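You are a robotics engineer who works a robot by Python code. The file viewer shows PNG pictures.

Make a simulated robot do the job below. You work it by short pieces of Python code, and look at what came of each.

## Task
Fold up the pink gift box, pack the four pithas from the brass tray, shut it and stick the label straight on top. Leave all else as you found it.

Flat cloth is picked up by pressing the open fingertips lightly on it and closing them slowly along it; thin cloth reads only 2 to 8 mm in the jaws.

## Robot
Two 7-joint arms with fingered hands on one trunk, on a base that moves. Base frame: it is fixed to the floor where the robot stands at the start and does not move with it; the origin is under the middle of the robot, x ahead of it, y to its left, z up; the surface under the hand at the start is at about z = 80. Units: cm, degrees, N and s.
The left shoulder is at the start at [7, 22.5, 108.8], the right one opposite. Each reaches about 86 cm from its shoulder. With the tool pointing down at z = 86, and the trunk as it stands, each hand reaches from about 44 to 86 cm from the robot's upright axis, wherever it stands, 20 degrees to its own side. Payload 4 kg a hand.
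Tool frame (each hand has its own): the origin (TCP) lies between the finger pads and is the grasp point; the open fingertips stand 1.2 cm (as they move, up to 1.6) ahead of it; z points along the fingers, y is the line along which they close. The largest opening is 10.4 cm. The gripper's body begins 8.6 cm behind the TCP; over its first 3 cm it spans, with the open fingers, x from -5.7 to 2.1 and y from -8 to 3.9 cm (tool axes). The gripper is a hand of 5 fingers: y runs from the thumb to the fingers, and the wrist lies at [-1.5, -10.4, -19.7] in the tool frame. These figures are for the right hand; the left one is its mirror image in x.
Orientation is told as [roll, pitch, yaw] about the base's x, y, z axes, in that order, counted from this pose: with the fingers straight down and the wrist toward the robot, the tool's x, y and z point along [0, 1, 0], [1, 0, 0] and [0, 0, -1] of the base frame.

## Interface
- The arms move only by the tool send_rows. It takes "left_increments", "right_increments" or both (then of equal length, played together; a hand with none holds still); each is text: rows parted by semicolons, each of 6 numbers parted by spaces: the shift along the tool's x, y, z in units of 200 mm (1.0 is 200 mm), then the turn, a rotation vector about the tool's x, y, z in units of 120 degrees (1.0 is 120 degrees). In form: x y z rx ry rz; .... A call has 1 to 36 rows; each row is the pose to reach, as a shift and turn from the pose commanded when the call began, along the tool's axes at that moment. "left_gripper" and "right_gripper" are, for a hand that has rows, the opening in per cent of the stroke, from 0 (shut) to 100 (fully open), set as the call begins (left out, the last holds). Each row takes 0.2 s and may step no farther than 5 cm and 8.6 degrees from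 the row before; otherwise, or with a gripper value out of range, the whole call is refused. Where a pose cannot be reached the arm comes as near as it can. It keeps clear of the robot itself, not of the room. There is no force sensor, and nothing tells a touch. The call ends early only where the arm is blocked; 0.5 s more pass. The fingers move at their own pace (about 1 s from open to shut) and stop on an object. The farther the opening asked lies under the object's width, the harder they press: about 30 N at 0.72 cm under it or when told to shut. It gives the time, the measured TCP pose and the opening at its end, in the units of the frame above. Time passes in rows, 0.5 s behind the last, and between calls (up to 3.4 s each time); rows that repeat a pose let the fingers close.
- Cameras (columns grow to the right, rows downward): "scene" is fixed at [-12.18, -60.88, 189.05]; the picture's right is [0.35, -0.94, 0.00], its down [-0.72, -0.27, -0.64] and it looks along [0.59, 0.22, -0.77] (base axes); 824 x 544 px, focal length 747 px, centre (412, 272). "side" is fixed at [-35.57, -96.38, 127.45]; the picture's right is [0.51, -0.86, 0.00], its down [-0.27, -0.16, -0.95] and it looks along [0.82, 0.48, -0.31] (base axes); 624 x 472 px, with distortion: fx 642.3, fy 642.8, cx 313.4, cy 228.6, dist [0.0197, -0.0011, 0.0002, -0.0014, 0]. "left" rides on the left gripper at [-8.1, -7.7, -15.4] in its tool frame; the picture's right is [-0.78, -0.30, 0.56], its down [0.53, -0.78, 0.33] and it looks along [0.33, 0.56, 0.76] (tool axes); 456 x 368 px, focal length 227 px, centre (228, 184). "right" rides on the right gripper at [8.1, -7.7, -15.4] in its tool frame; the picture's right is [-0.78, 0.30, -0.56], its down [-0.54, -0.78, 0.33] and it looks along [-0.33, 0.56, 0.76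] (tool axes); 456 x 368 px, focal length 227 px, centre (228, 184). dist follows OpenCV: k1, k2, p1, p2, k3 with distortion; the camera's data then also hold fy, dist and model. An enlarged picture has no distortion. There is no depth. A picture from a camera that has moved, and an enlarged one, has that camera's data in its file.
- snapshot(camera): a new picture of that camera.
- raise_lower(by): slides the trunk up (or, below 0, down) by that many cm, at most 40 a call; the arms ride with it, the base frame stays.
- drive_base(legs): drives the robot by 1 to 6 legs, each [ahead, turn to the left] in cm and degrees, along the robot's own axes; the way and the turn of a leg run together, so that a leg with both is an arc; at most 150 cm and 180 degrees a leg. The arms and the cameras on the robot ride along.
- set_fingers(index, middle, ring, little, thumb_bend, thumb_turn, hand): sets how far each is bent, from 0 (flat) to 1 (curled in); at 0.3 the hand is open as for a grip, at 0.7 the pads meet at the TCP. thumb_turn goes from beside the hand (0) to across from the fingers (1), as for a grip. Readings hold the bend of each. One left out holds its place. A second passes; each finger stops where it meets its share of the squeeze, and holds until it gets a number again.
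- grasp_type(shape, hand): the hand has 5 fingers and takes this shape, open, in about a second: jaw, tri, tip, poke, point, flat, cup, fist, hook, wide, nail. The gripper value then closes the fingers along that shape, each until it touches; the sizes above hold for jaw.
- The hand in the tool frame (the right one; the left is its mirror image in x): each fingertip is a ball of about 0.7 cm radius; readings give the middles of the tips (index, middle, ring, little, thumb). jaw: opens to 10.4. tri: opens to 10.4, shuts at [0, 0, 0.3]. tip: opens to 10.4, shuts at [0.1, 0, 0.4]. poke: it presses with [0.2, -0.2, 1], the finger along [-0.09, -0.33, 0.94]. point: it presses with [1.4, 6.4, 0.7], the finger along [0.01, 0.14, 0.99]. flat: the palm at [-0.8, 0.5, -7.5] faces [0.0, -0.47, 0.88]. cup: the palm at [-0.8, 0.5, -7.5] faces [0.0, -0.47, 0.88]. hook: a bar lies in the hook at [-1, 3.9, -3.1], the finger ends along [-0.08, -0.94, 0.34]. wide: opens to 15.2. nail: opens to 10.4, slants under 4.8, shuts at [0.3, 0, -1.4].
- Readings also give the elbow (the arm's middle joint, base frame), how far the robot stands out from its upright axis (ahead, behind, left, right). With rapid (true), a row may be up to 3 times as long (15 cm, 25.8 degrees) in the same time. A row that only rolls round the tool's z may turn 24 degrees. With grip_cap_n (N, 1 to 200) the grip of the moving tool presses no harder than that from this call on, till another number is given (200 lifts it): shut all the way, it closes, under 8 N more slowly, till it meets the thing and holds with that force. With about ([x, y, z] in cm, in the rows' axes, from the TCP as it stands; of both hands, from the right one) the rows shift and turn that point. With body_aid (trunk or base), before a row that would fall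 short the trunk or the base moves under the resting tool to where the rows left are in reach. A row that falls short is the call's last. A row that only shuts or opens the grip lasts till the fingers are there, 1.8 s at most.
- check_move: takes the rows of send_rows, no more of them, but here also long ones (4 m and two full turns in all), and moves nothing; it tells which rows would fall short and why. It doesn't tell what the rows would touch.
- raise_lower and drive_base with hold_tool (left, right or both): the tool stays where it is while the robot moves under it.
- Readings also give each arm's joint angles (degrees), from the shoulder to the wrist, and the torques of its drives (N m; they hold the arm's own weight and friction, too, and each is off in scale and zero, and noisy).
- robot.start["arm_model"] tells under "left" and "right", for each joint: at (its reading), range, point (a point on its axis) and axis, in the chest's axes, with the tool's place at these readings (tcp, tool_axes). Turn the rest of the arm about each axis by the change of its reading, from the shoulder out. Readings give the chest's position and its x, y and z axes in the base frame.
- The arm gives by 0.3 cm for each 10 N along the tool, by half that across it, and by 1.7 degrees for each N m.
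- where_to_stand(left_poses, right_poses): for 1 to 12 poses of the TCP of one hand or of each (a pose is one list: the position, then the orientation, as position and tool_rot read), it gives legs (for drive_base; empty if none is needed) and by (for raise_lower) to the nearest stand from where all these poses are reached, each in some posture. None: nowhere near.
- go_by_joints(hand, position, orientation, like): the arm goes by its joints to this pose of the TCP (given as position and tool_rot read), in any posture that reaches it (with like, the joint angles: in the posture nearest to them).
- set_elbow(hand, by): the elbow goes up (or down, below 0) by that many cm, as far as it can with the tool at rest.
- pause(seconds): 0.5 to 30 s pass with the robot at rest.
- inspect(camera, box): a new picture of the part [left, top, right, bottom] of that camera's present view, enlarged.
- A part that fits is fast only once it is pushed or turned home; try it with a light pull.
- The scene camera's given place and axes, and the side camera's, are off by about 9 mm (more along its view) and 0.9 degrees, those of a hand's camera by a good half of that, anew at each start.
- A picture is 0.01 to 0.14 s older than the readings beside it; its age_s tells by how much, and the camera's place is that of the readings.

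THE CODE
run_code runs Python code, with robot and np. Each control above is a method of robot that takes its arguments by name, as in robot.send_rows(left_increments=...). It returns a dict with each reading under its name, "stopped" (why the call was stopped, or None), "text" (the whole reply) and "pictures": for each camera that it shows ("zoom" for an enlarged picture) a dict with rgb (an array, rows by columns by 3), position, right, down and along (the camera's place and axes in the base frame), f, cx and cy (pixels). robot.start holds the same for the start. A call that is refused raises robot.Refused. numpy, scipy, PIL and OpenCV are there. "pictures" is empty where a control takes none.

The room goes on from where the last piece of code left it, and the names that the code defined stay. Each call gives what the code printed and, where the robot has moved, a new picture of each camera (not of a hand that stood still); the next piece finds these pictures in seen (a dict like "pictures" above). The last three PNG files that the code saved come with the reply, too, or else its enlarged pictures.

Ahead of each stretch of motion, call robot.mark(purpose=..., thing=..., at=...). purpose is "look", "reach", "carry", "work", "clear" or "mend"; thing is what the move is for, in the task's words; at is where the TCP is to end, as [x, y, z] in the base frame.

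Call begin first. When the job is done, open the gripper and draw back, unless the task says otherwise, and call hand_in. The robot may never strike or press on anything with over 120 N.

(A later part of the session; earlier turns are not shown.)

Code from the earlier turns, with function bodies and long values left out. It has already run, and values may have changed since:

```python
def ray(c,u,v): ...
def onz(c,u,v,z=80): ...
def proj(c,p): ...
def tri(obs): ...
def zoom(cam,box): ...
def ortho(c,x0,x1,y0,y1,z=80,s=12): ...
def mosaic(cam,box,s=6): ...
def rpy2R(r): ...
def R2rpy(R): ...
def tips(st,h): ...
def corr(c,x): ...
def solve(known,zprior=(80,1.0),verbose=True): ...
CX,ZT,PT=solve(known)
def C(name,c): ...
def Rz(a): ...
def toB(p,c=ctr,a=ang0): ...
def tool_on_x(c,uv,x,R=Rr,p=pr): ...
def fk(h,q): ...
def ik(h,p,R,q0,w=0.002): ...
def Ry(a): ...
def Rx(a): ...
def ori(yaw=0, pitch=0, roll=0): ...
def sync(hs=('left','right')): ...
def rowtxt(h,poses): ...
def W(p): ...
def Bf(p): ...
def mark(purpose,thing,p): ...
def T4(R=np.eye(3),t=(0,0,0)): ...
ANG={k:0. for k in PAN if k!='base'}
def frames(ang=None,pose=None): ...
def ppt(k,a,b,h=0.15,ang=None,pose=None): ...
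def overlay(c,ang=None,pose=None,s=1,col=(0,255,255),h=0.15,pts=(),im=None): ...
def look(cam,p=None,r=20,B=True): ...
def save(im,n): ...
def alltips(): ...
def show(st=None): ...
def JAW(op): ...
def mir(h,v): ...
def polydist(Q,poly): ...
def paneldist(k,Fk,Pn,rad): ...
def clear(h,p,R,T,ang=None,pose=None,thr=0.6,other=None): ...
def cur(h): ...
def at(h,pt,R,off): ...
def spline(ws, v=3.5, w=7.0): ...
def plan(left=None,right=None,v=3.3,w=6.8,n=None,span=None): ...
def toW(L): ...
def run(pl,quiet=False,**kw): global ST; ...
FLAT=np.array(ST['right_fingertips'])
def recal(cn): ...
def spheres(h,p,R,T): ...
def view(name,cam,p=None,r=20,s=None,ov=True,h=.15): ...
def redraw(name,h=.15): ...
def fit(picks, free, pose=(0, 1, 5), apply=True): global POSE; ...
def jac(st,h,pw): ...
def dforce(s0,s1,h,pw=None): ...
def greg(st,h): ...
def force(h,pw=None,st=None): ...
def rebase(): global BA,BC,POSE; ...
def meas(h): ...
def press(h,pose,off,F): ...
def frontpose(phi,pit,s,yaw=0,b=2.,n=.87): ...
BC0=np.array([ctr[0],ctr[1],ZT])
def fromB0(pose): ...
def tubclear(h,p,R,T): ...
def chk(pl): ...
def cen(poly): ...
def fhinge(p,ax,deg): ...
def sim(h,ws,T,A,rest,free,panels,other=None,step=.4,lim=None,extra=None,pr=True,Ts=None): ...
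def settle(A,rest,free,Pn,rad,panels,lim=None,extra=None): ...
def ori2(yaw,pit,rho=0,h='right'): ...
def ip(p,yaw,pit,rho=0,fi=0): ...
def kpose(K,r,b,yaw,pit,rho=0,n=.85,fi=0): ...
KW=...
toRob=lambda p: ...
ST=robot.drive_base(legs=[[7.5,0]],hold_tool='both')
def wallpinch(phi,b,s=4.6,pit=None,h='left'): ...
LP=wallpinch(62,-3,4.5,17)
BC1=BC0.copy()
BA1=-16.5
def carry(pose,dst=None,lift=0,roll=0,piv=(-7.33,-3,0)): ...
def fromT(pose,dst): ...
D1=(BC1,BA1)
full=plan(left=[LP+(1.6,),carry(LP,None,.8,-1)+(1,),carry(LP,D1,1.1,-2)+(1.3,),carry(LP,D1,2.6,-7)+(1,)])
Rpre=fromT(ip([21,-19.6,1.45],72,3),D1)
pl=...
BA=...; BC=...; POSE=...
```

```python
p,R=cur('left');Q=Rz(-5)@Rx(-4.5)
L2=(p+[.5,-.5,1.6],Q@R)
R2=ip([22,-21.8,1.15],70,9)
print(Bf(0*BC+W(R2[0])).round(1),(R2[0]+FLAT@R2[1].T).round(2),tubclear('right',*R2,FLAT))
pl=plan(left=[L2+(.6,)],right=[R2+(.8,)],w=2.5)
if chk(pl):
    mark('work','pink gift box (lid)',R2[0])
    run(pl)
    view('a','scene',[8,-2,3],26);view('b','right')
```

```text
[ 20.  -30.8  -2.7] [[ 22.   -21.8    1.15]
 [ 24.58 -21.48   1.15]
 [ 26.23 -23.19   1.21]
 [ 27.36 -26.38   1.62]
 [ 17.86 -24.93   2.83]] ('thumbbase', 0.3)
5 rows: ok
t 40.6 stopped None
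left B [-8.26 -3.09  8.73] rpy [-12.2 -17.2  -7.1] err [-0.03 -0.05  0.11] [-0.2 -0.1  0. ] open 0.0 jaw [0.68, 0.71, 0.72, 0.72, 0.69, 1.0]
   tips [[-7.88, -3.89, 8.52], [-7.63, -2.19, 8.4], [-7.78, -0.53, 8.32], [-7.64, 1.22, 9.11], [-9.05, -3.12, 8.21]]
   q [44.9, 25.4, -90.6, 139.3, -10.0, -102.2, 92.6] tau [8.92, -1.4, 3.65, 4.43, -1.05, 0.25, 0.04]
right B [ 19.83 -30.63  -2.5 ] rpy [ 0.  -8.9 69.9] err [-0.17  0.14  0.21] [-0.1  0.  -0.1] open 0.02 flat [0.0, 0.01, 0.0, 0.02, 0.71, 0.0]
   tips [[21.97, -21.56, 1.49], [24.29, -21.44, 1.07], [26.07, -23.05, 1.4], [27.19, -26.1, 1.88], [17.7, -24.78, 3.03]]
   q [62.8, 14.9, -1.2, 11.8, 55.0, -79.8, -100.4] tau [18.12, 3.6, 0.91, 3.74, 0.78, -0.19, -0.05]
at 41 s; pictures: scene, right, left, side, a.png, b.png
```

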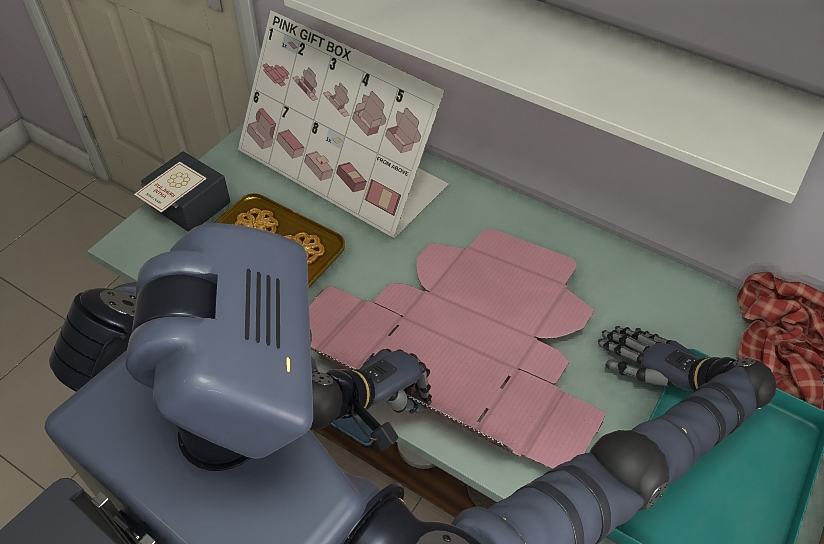

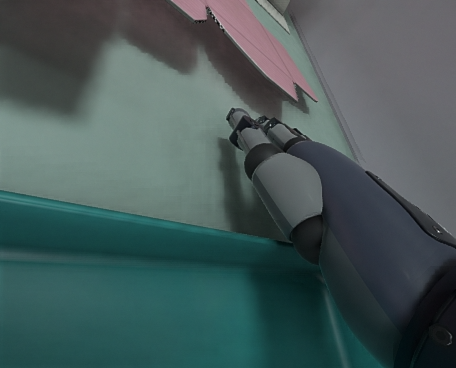

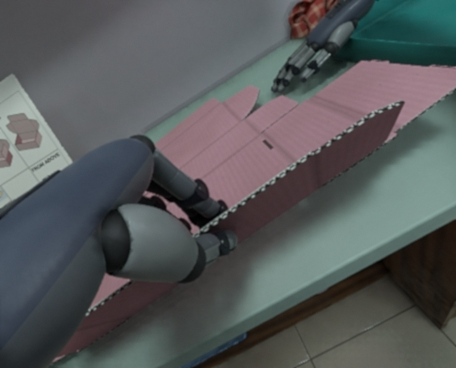

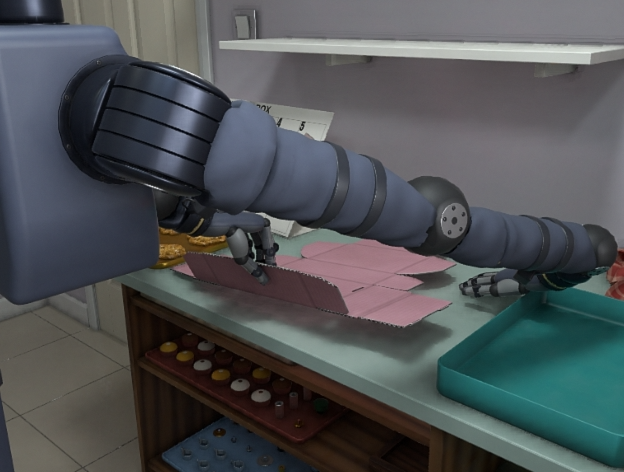

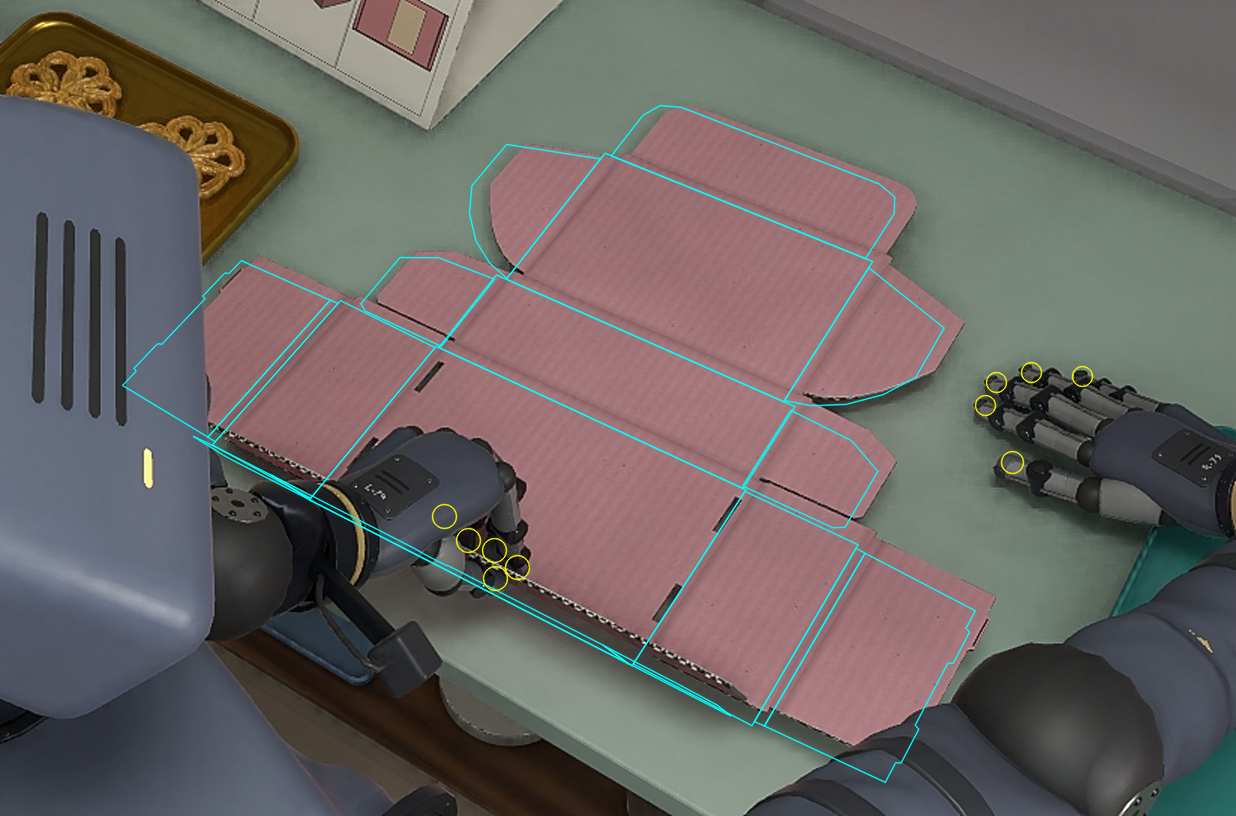

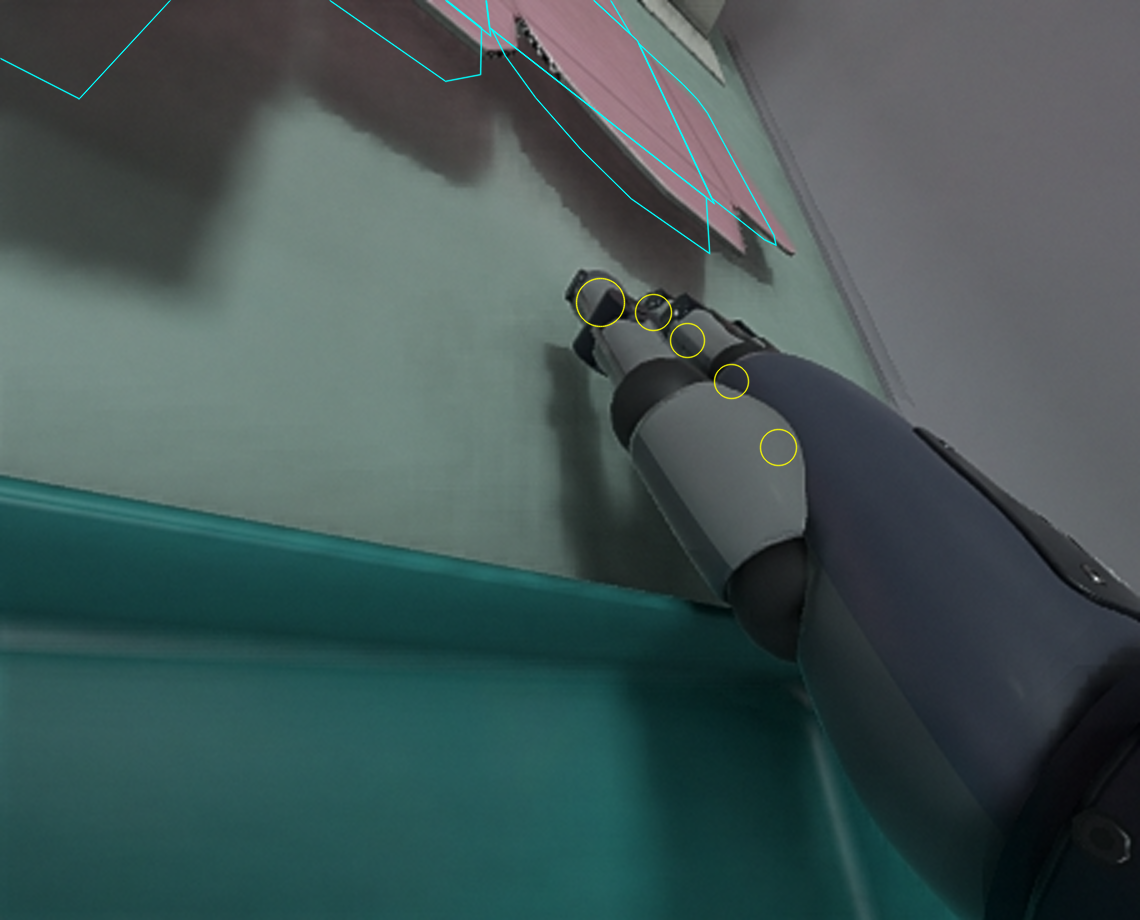

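```python
fit([('a','wR',(25.43,-17),(965,324)),('a','wR',(20.7,-17.03),(935,371)),('a','lid',(28.45,-10.5),(892,259)),('a','lid',(14.8,-10.5),(805,393)),('a','lid',(14.8,10.5),(523,271)),('a','wL',(25.43,17),(523,146)),('a','wL',(20.7,17.03),(491,187)),
('a','base',(7.33,11.35),(455,340)),('a','base',(7.33,-11.35),(759,478)),('a','eKR',(12.72,-17.97),(896,466)),('a','iR',(6.5,-27.03),(996,599)),('a','oR',(-7.2,-19.17),(766,711)),('a','iL',(6.5,27.03),(258,258)),('a','base',(-2.3,-10.7),(675,584)),
('b','wR',(25.43,-17),(743,250)),('b','wR',(20.7,-17.03),(668,190)),('b','eKR',(12.72,-17.97),(482,50))],['K','oL','wL'],pose=range(6))
rebase();show()
for k,q in [('wR',(25.43,-17)),('wR',(20.7,-17.03)),('wR',(18.4,-15.8)),('lid',(21,-10.5)),('eKR',(12.72,-17.97)),('iR',(6.5,-27)),('base',(-7.33,-11.5)),('base',(7.33,11.5)),('wL',(23,17))]: print(k,q,ppt(k,*q,0).round(2))
print('table edge',Bf([42.71,-15.43,ZT]).round(1),Bf([34.97,-56.88,ZT]).round(1))
def reach(h,pose):
    _,Jw=jac(ST,h,np.zeros(3));return round(float(np.linalg.norm(W(pose[0]+pose[1]@mir(h,[-1.5,-10.4,-19.7]))-Jw[1][1])),1)
print(reach('right',cur('right')),[reach('right',k) for k in KW])
for b in(-18,-16,-15,-14,-13): print(b,clear('right',*ip([21.3,b,1.2],68,8),FLAT,thr=1))
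```

```text
pose [ 0.39 -0.76  3.11 -5.97  4.82 -1.01] {'K': 2.0, 'oL': 1.1, 'wL': 0.1} res [0.11 0.04 0.11 0.17 0.13 0.17 0.09 0.1  0.11 0.24 0.06 0.06 0.02 0.05
 0.09 0.15 0.17]
box [ 49.86 -41.95  79.79] -11.86
t 40.6 stopped None
left B [-8.61 -2.48  8.73] rpy [-12.2 -17.2  -6. ] err [-0.03 -0.05  0.11] [-0.2 -0.1  0. ] open 0.0 jaw [0.68, 0.71, 0.72, 0.72, 0.69, 1.0]
   tips [[-8.21, -3.28, 8.52], [-7.99, -1.57, 8.4], [-8.17, 0.08, 8.32], [-8.06, 1.83, 9.11], [-9.4, -2.53, 8.21]]
   q [44.9, 25.4, -90.6, 139.3, -10.0, -102.2, 92.6] tau [8.92, -1.4, 3.65, 4.43, -1.05, 0.25, 0.04]
right B [ 19.97 -29.53  -2.5 ] rpy [ 0.  -8.9 71. ] err [-0.17  0.13  0.21] [-0.1  0.  -0.1] open 0.02 flat [0.0, 0.01, 0.0, 0.02, 0.71, 0.0]
   tips [[21.95, -20.42, 1.49], [24.27, -20.26, 1.07], [26.07, -21.84, 1.4], [27.25, -24.86, 1.88], [17.73, -23.72, 3.03]]
   q [62.8, 14.9, -1.2, 11.8, 55.0, -79.8, -100.4] tau [18.12, 3.6, 0.91, 3.74, 0.78, -0.19, -0.05]
wR (25.43, -17) [ 25.54 -16.83   3.44]
wR (20.7, -17.03) [ 20.81 -16.88   3.64]
wR (18.4, -15.8) [ 18.51 -15.67   3.61]
lid (21, -10.5) [ 21.06 -10.39   2.95]
eKR (12.72, -17.97) [ 12.85 -17.85   4.09]
iR (6.5, -27) [  6.7  -26.87   5.2 ]
base (-7.33, -11.5) [ -7.2  -11.44   4.92]
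base (7.33, 11.5) [ 7.2  11.44  1.3 ]
wL (23, 17) [22.82 16.97  0.03]
table edge [-12.4  24.5   0. ] [-11.5 -17.7   0. ]
64.4 [62.3, 61.4, 62.4, 62.8, 62.1, 62.6, 61.8, 60.5, 58.0, 55.4, 53.9, 53.4]
-18 {'table': ('middle_tip', 0.47)}
-16 {'wR': ('middle', 0.69), 'table': ('middle_tip', 0.47)}
-15 {'wR': ('middle', 0.18), 'table': ('middle_tip', 0.47)}
-14 {'wR': ('middle', -0.38), 'table': ('middle_tip', 0.47)}
-13 {'wR': ('middle', -0.76), 'table': ('middle_tip', 0.47)}
at 41 s; pictures: none, as the robot has not moved
```

```python
Ld=(np.array([-9.35,-2.7,4.45]),Rz(-3)@Rx(-2)@ori(0,19))
pl=plan(left=[Ld+(.9,)],right=[ip([21.3,-15.2,1.15],69,8)+(1.2,),ip([21.1,-14.2,1.3],69,8)+(.3,)],span={'left':(.45,1)},w=3.5)
if chk(pl):
    mark('work','pink gift box (lid)',pl['right'][-1][0])
    run(pl)
    POSE[:]=0;ANG.update(K=5,lid=2,wR=10,oL=0,wL=0,oR=0)
    view('a','scene',[8,-2,3],26);view('b','right');view('c','side',[8,-12,3],16)
```

```text
10 rows: ok
t 43.1 stopped None
left B [-9.46 -2.79  4.84] rpy [ -2.  -19.3  -2.2] err [-0.11 -0.09  0.39] [ 0.1 -0.3  0.1] open 0.0 jaw [0.68, 0.71, 0.72, 0.72, 0.69, 1.0]
   tips [[-8.96, -3.49, 4.52], [-8.95, -1.77, 4.7], [-9.28, 0.03, 4.95], [-9.47, 1.43, 5.94], [-10.22, -2.84, 4.28]]
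   q [42.2, 16.4, -96.8, 130.1, -17.4, -114.2, 91.6] tau [6.83, -1.55, 2.5, 2.83, -0.3, -0.07, -0.07]
right B [ 18.91 -23.28  -2.2 ] rpy [-0.1 -7.9 69. ] err [-0.01 -0.09  0.2 ] [-0.1 -0.1 -0.1] open 0.02 flat [0.0, 0.01, 0.0, 0.02, 0.71, 0.0]
   tips [[21.12, -14.31, 1.43], [23.55, -14.11, 1.19], [25.3, -15.75, 1.55], [26.41, -18.87, 2.1], [16.91, -17.3, 3.24]]
   q [46.6, 10.6, -1.8, 44.3, 53.0, -83.2, -81.5] tau [17.18, 2.92, 1.37, 3.82, 0.92, 0.14, -0.12]
at 43 s; pictures: scene, right, left, side, a.png, b.png, c.png
```

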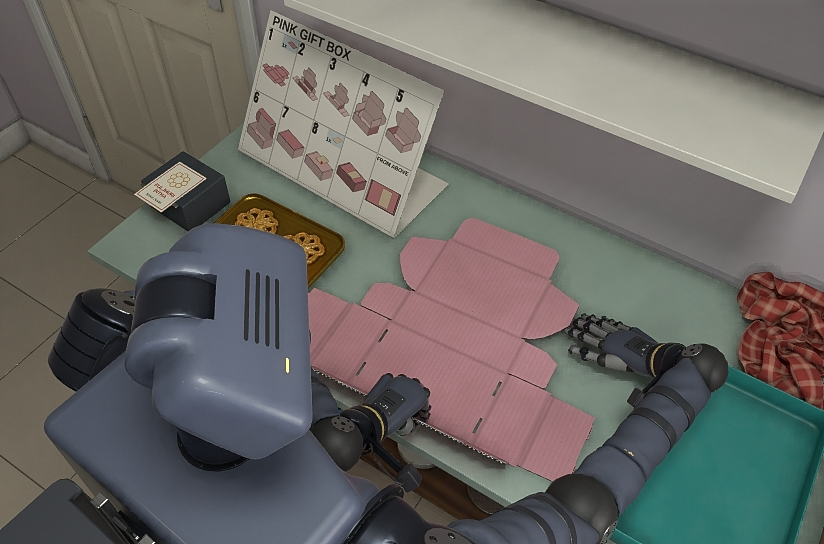

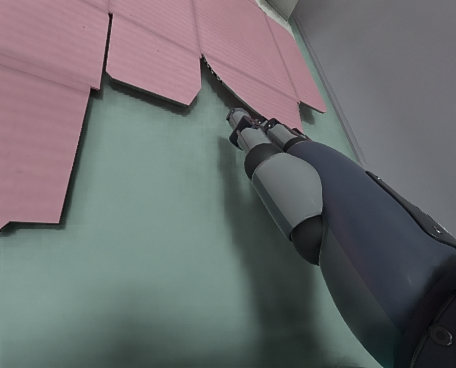

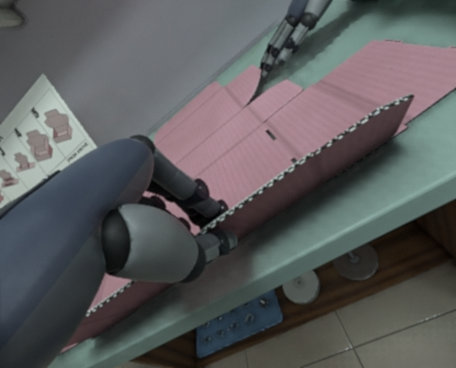

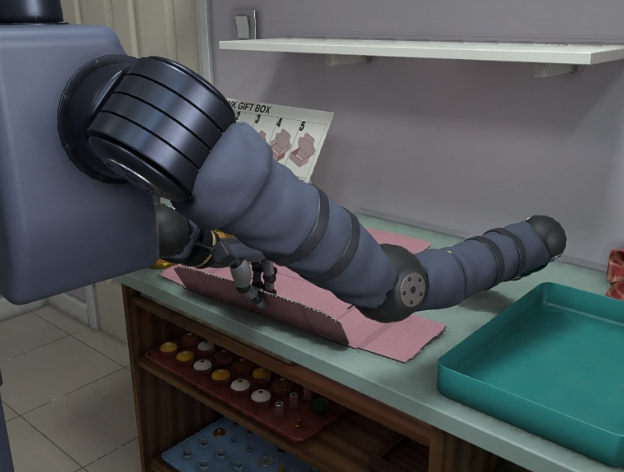

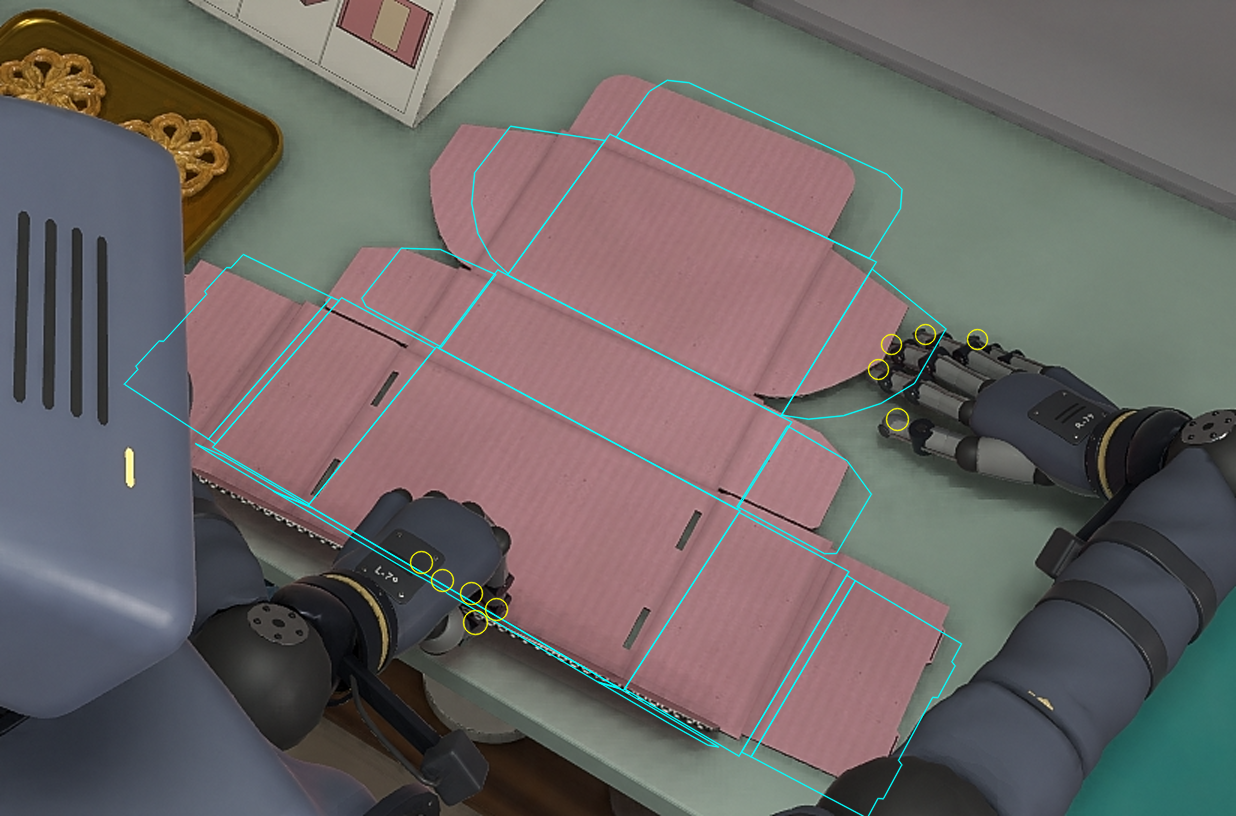

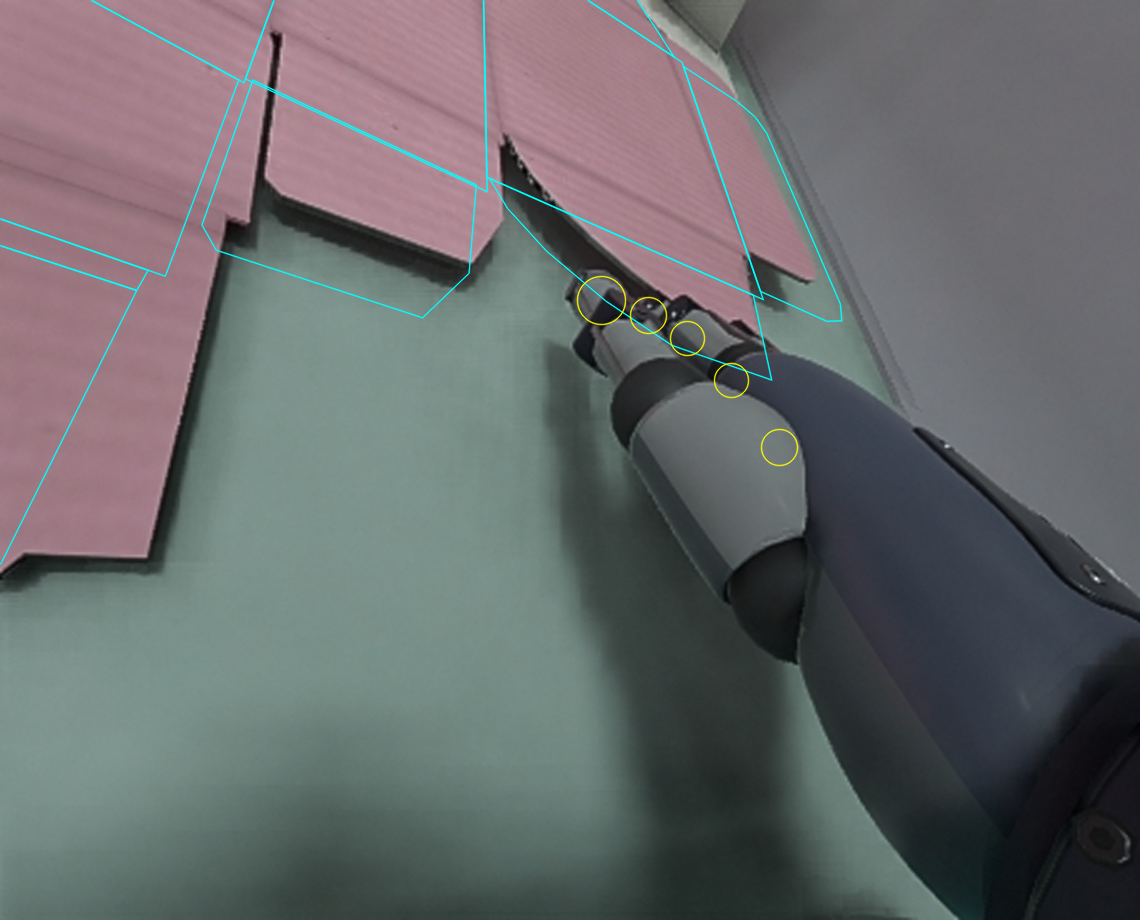

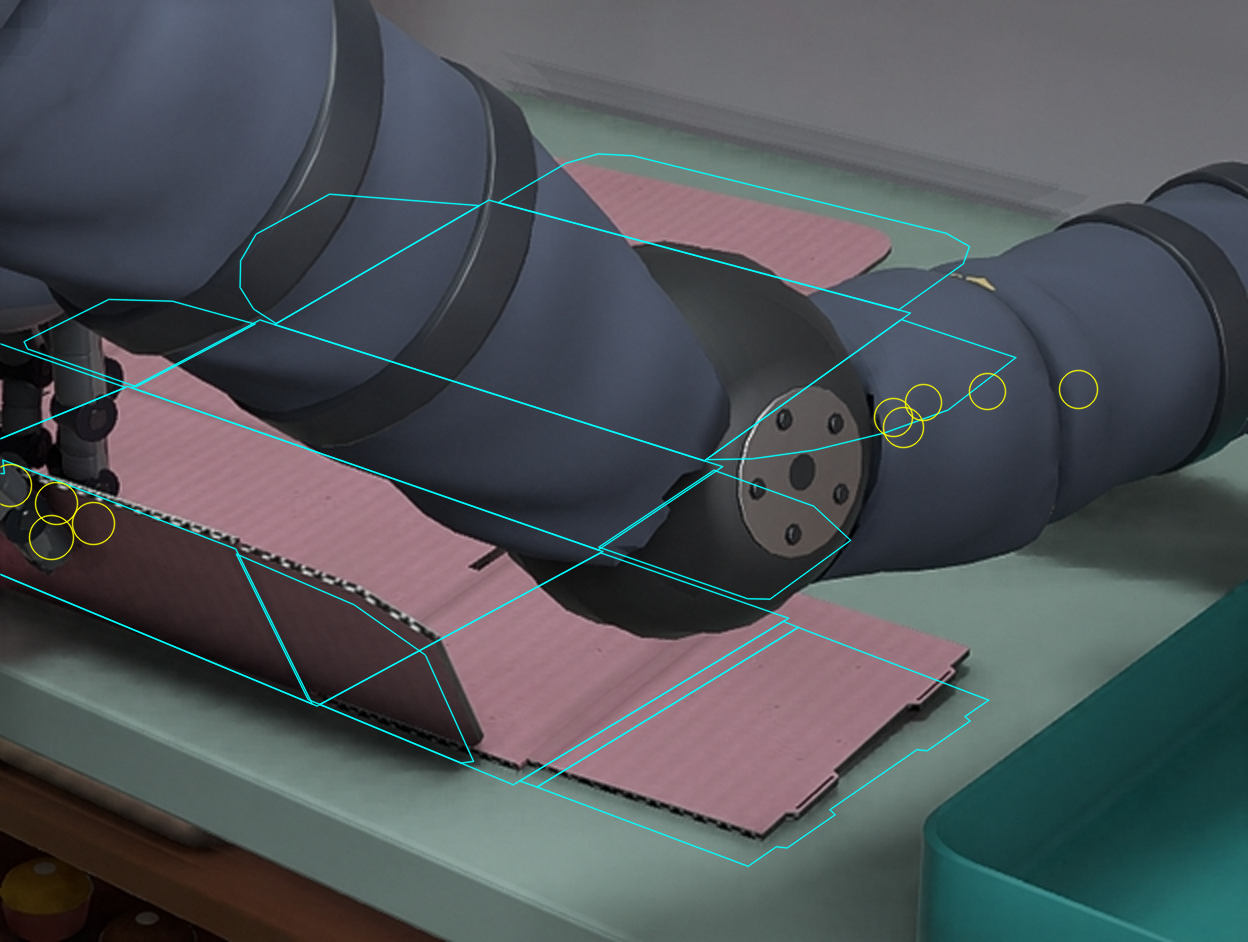

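```python
fit([('a','wR',(25.43,-17),(907,308)),('a','lid',(28.45,-10.5),(834,243)),('a','lid',(14.8,-10.5),(756,395)),('a','lid',(14.8,10.5),(471,270)),('a','wL',(25.43,17),(462,125)),('a','wL',(20.7,17.03),(431,168)),
('a','base',(7.33,11.35),(408,346)),('a','base',(7.33,-11.35),(717,489)),('a','eKR',(12.72,-17.97),(848,464)),('a','iR',(6.5,-27.03),(949,607)),('a','oR',(-7.2,-19.17),(738,738)),('a','iL',(6.5,27.03),(202,261)),('a','base',(-2.3,-10.7),(644,607)),
('b','lid',(14.8,-10.5),(505,135)),('b','eKR',(12.72,-17.97),(467,263)),('b','iR',(6.5,-27.03),(148,555)),('b','lid',(28.45,-10.5),(746,255)),('c','iR',(6.5,-27.03),(969,650)),('c','iR',(-6.5,-27.03),(762,834)),('c','eFR',(-12.78,-17.97,.15),(441,640))],['K','lid','wR','F','oR'],pose=range(6))
rebase();show()
for k,q in [('wR',(25.43,-17)),('wR',(20.7,-17.03)),('wR',(18.4,-15.8)),('lid',(21,-10.5)),('base',(7.33,-11.5)),('base',(-7.33,-11.5))]: print(k,q,ppt(k,*q,0).round(2))
view('a','scene',[22,-17,2],6,ov=False);view('b','left',[22,-17,2],6,ov=False);view('c','right',[22,-17,2],5,ov=False)
```

```text
pose [-0.47  1.07  0.22  0.39 -2.23  4.43] {'K': 2.1, 'lid': -0.6, 'wR': 2.5, 'F': 67.6, 'oR': 0.4} res [0.06 0.17 0.23 0.19 0.05 0.2  0.11 0.11 0.07 0.04 0.07 0.12 0.05 0.1
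 0.19 0.25 0.13 0.04 0.03 0.03]
box [ 49.63 -40.81  79.79] -7.42
t 43.1 stopped None
left B [-9.27 -3.16  4.84] rpy [ -2.  -19.3  -6.7] err [-0.12 -0.08  0.39] [ 0.1 -0.3  0.1] open 0.0 jaw [0.68, 0.71, 0.72, 0.72, 0.69, 1.0]
   tips [[-8.82, -3.89, 4.52], [-8.67, -2.18, 4.7], [-8.87, -0.36, 4.95], [-8.95, 1.06, 5.94], [-10.03, -3.15, 4.28]]
   q [42.2, 16.4, -96.8, 130.1, -17.4, -114.2, 91.6] tau [6.83, -1.55, 2.5, 2.83, -0.3, -0.07, -0.07]
right B [ 17.44 -25.78  -2.2 ] rpy [-0.1 -7.9 64.5] err [-0.02 -0.09  0.2 ] [-0.1 -0.  -0.1] open 0.02 flat [0.0, 0.01, 0.0, 0.02, 0.71, 0.0]
   tips [[20.33, -17.0, 1.43], [22.77, -16.99, 1.19], [24.39, -18.76, 1.55], [25.26, -21.95, 2.1], [15.9, -19.66, 3.24]]
   q [46.6, 10.6, -1.8, 44.3, 53.0, -83.2, -81.5] tau [17.18, 2.92, 1.37, 3.82, 0.92, 0.14, -0.12]
wR (25.43, -17) [ 25.37 -17.01   1.92]
wR (20.7, -17.03) [ 20.65 -17.03   1.62]
wR (18.4, -15.8) [ 18.36 -15.81   1.43]
lid (21, -10.5) [ 20.97 -10.5    1.4 ]
base (7.33, -11.5) [  7.33 -11.5    0.43]
base (-7.33, -11.5) [ -7.32 -11.5   -0.14]
at 43 s; pictures: a.png, b.png, c.png
```

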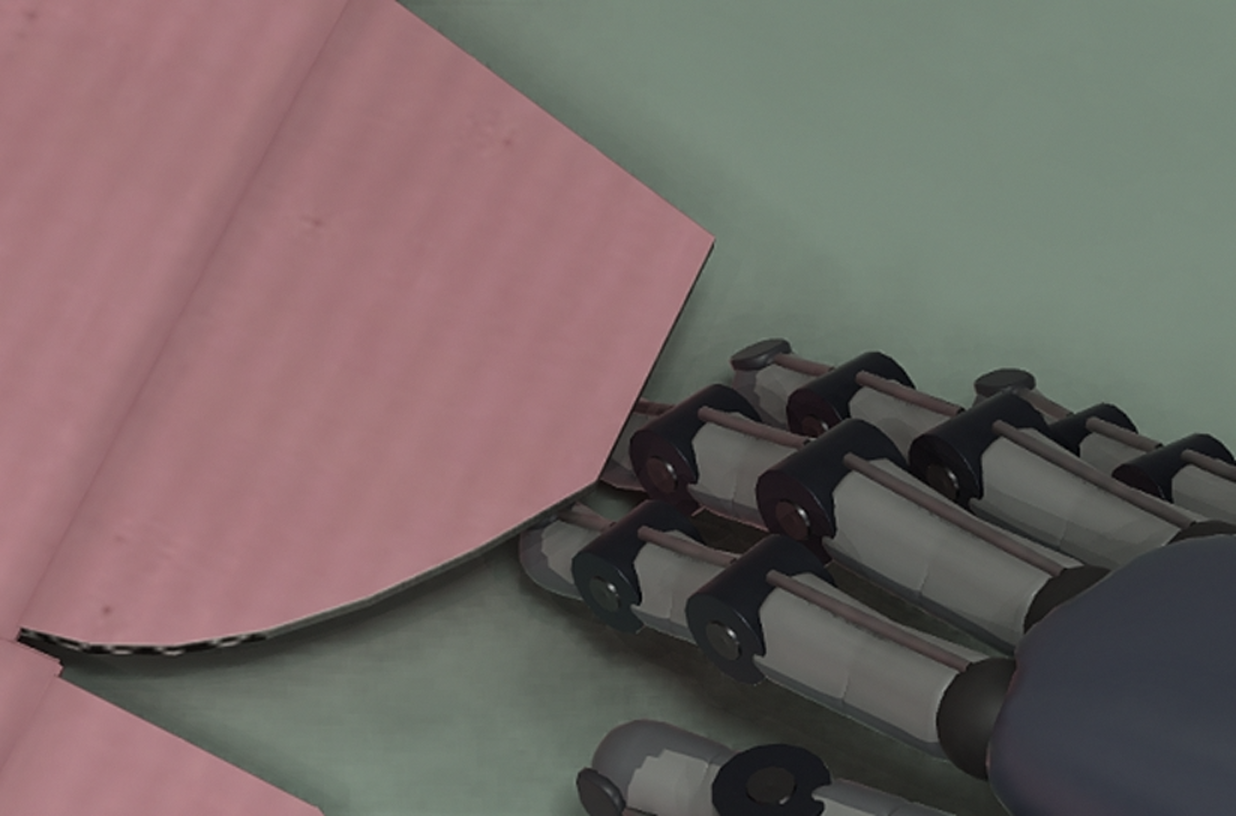

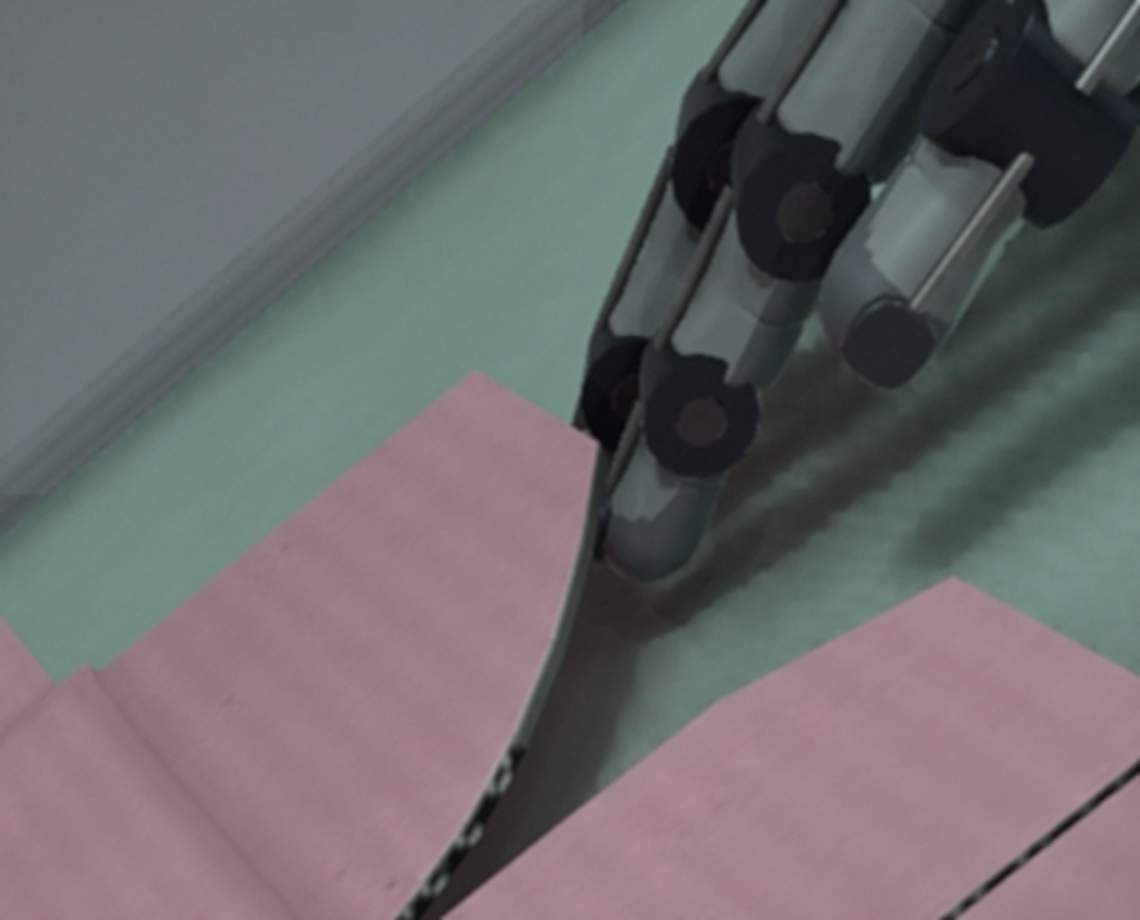

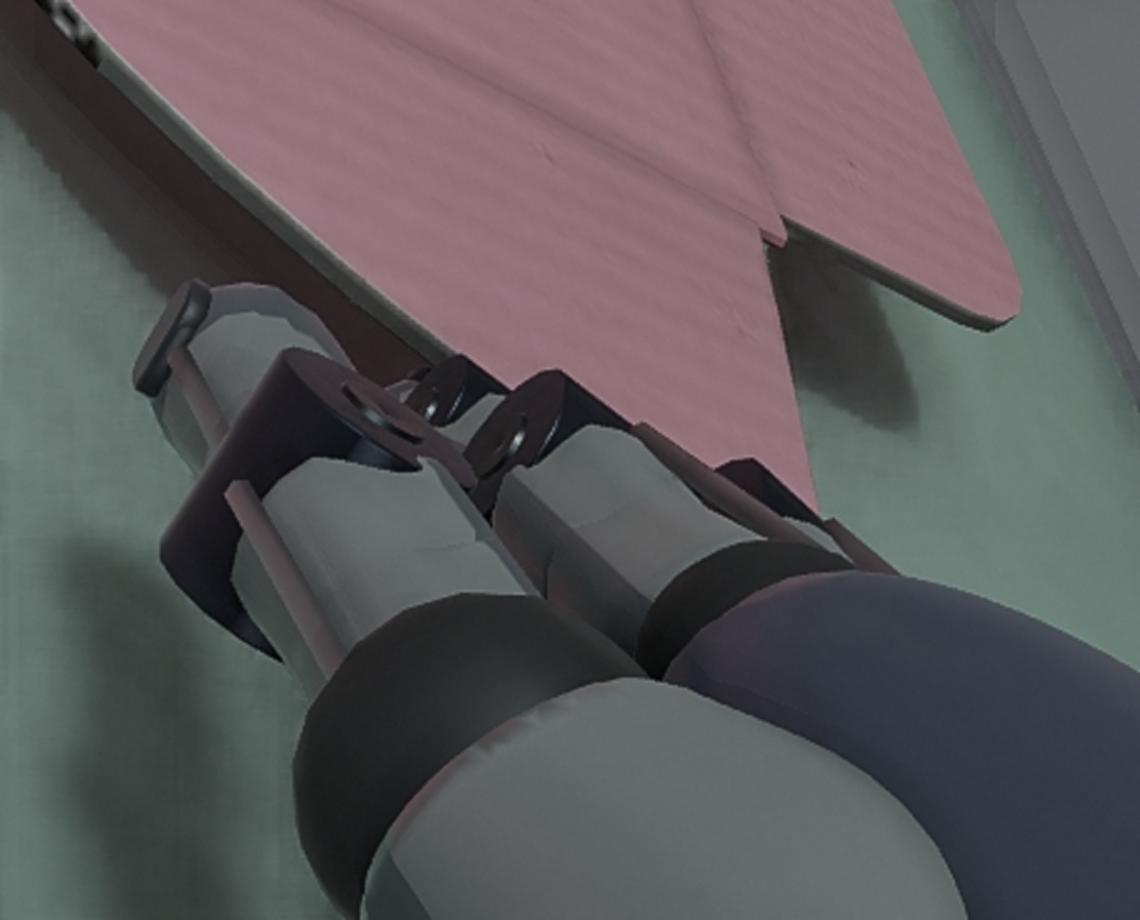

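```python
p,R=cur('left')
L3=(p+[0,0,.55],Rz(-6.5)@R)
R3=ip([20.6,-16.6,1.9],66,18)
print(reach('right',R3),tubclear('right',*R3,FLAT),(R3[0]+FLAT@R3[1].T).round(1))
pl=plan(left=[L3],right=[R3],w=1.6,span={'right':(0,.7),'left':(.15,1)})
if chk(pl):
    mark('work','pink gift box (lid)',R3[0])
    run(pl)
    POSE[:]=[-.1,-.9,.6,0,-3,-6]
    view('a','scene',[8,-2,3],26);view('b','right')
```

```text
62.9 ('palm', 1.6) [[ 20.6 -16.6   1.9]
 [ 23.2 -16.5   2.1]
 [ 24.7 -18.3   2. ]
 [ 25.6 -21.6   2. ]
 [ 16.2 -19.6   2.9]]
11 rows: ok
t 45.8 stopped None
left B [-9.23 -3.16  5.14] rpy [ -2.2 -19.2 -12.8] err [-0.08 -0.09  0.14] [-0.1 -0.2  0.4] open 0.0 jaw [0.68, 0.71, 0.72, 0.72, 0.7, 1.0]
   tips [[-8.78, -3.98, 4.89], [-8.53, -2.25, 4.99], [-8.71, -0.57, 5.15], [-8.45, 1.0, 6.23], [-9.92, -3.12, 4.59]]
   q [44.9, 19.8, -98.1, 132.7, -15.3, -108.5, 90.4] tau [8.72, -1.98, 3.5, 4.22, -0.82, 0.18, -0.14]
right B [ 18.21 -24.83  -3.22] rpy [ -0.1 -17.7  65.8] err [-0.06 -0.08  0.11] [-0.3  0.  -0.2] open 0.02 flat [0.0, 0.0, 0.0, 0.03, 0.71, 0.0]
   tips [[20.58, -16.6, 2.19], [23.17, -16.59, 1.97], [24.69, -18.36, 2.06], [25.6, -21.59, 2.18], [16.13, -19.66, 2.96]]
   q [49.4, 10.2, 2.8, 32.7, 59.8, -81.3, -92.8] tau [17.5, 3.46, 1.11, 3.98, 1.04, -0.04, -0.06]
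at 46 s; pictures: scene, right, left, side, a.png, b.png
```

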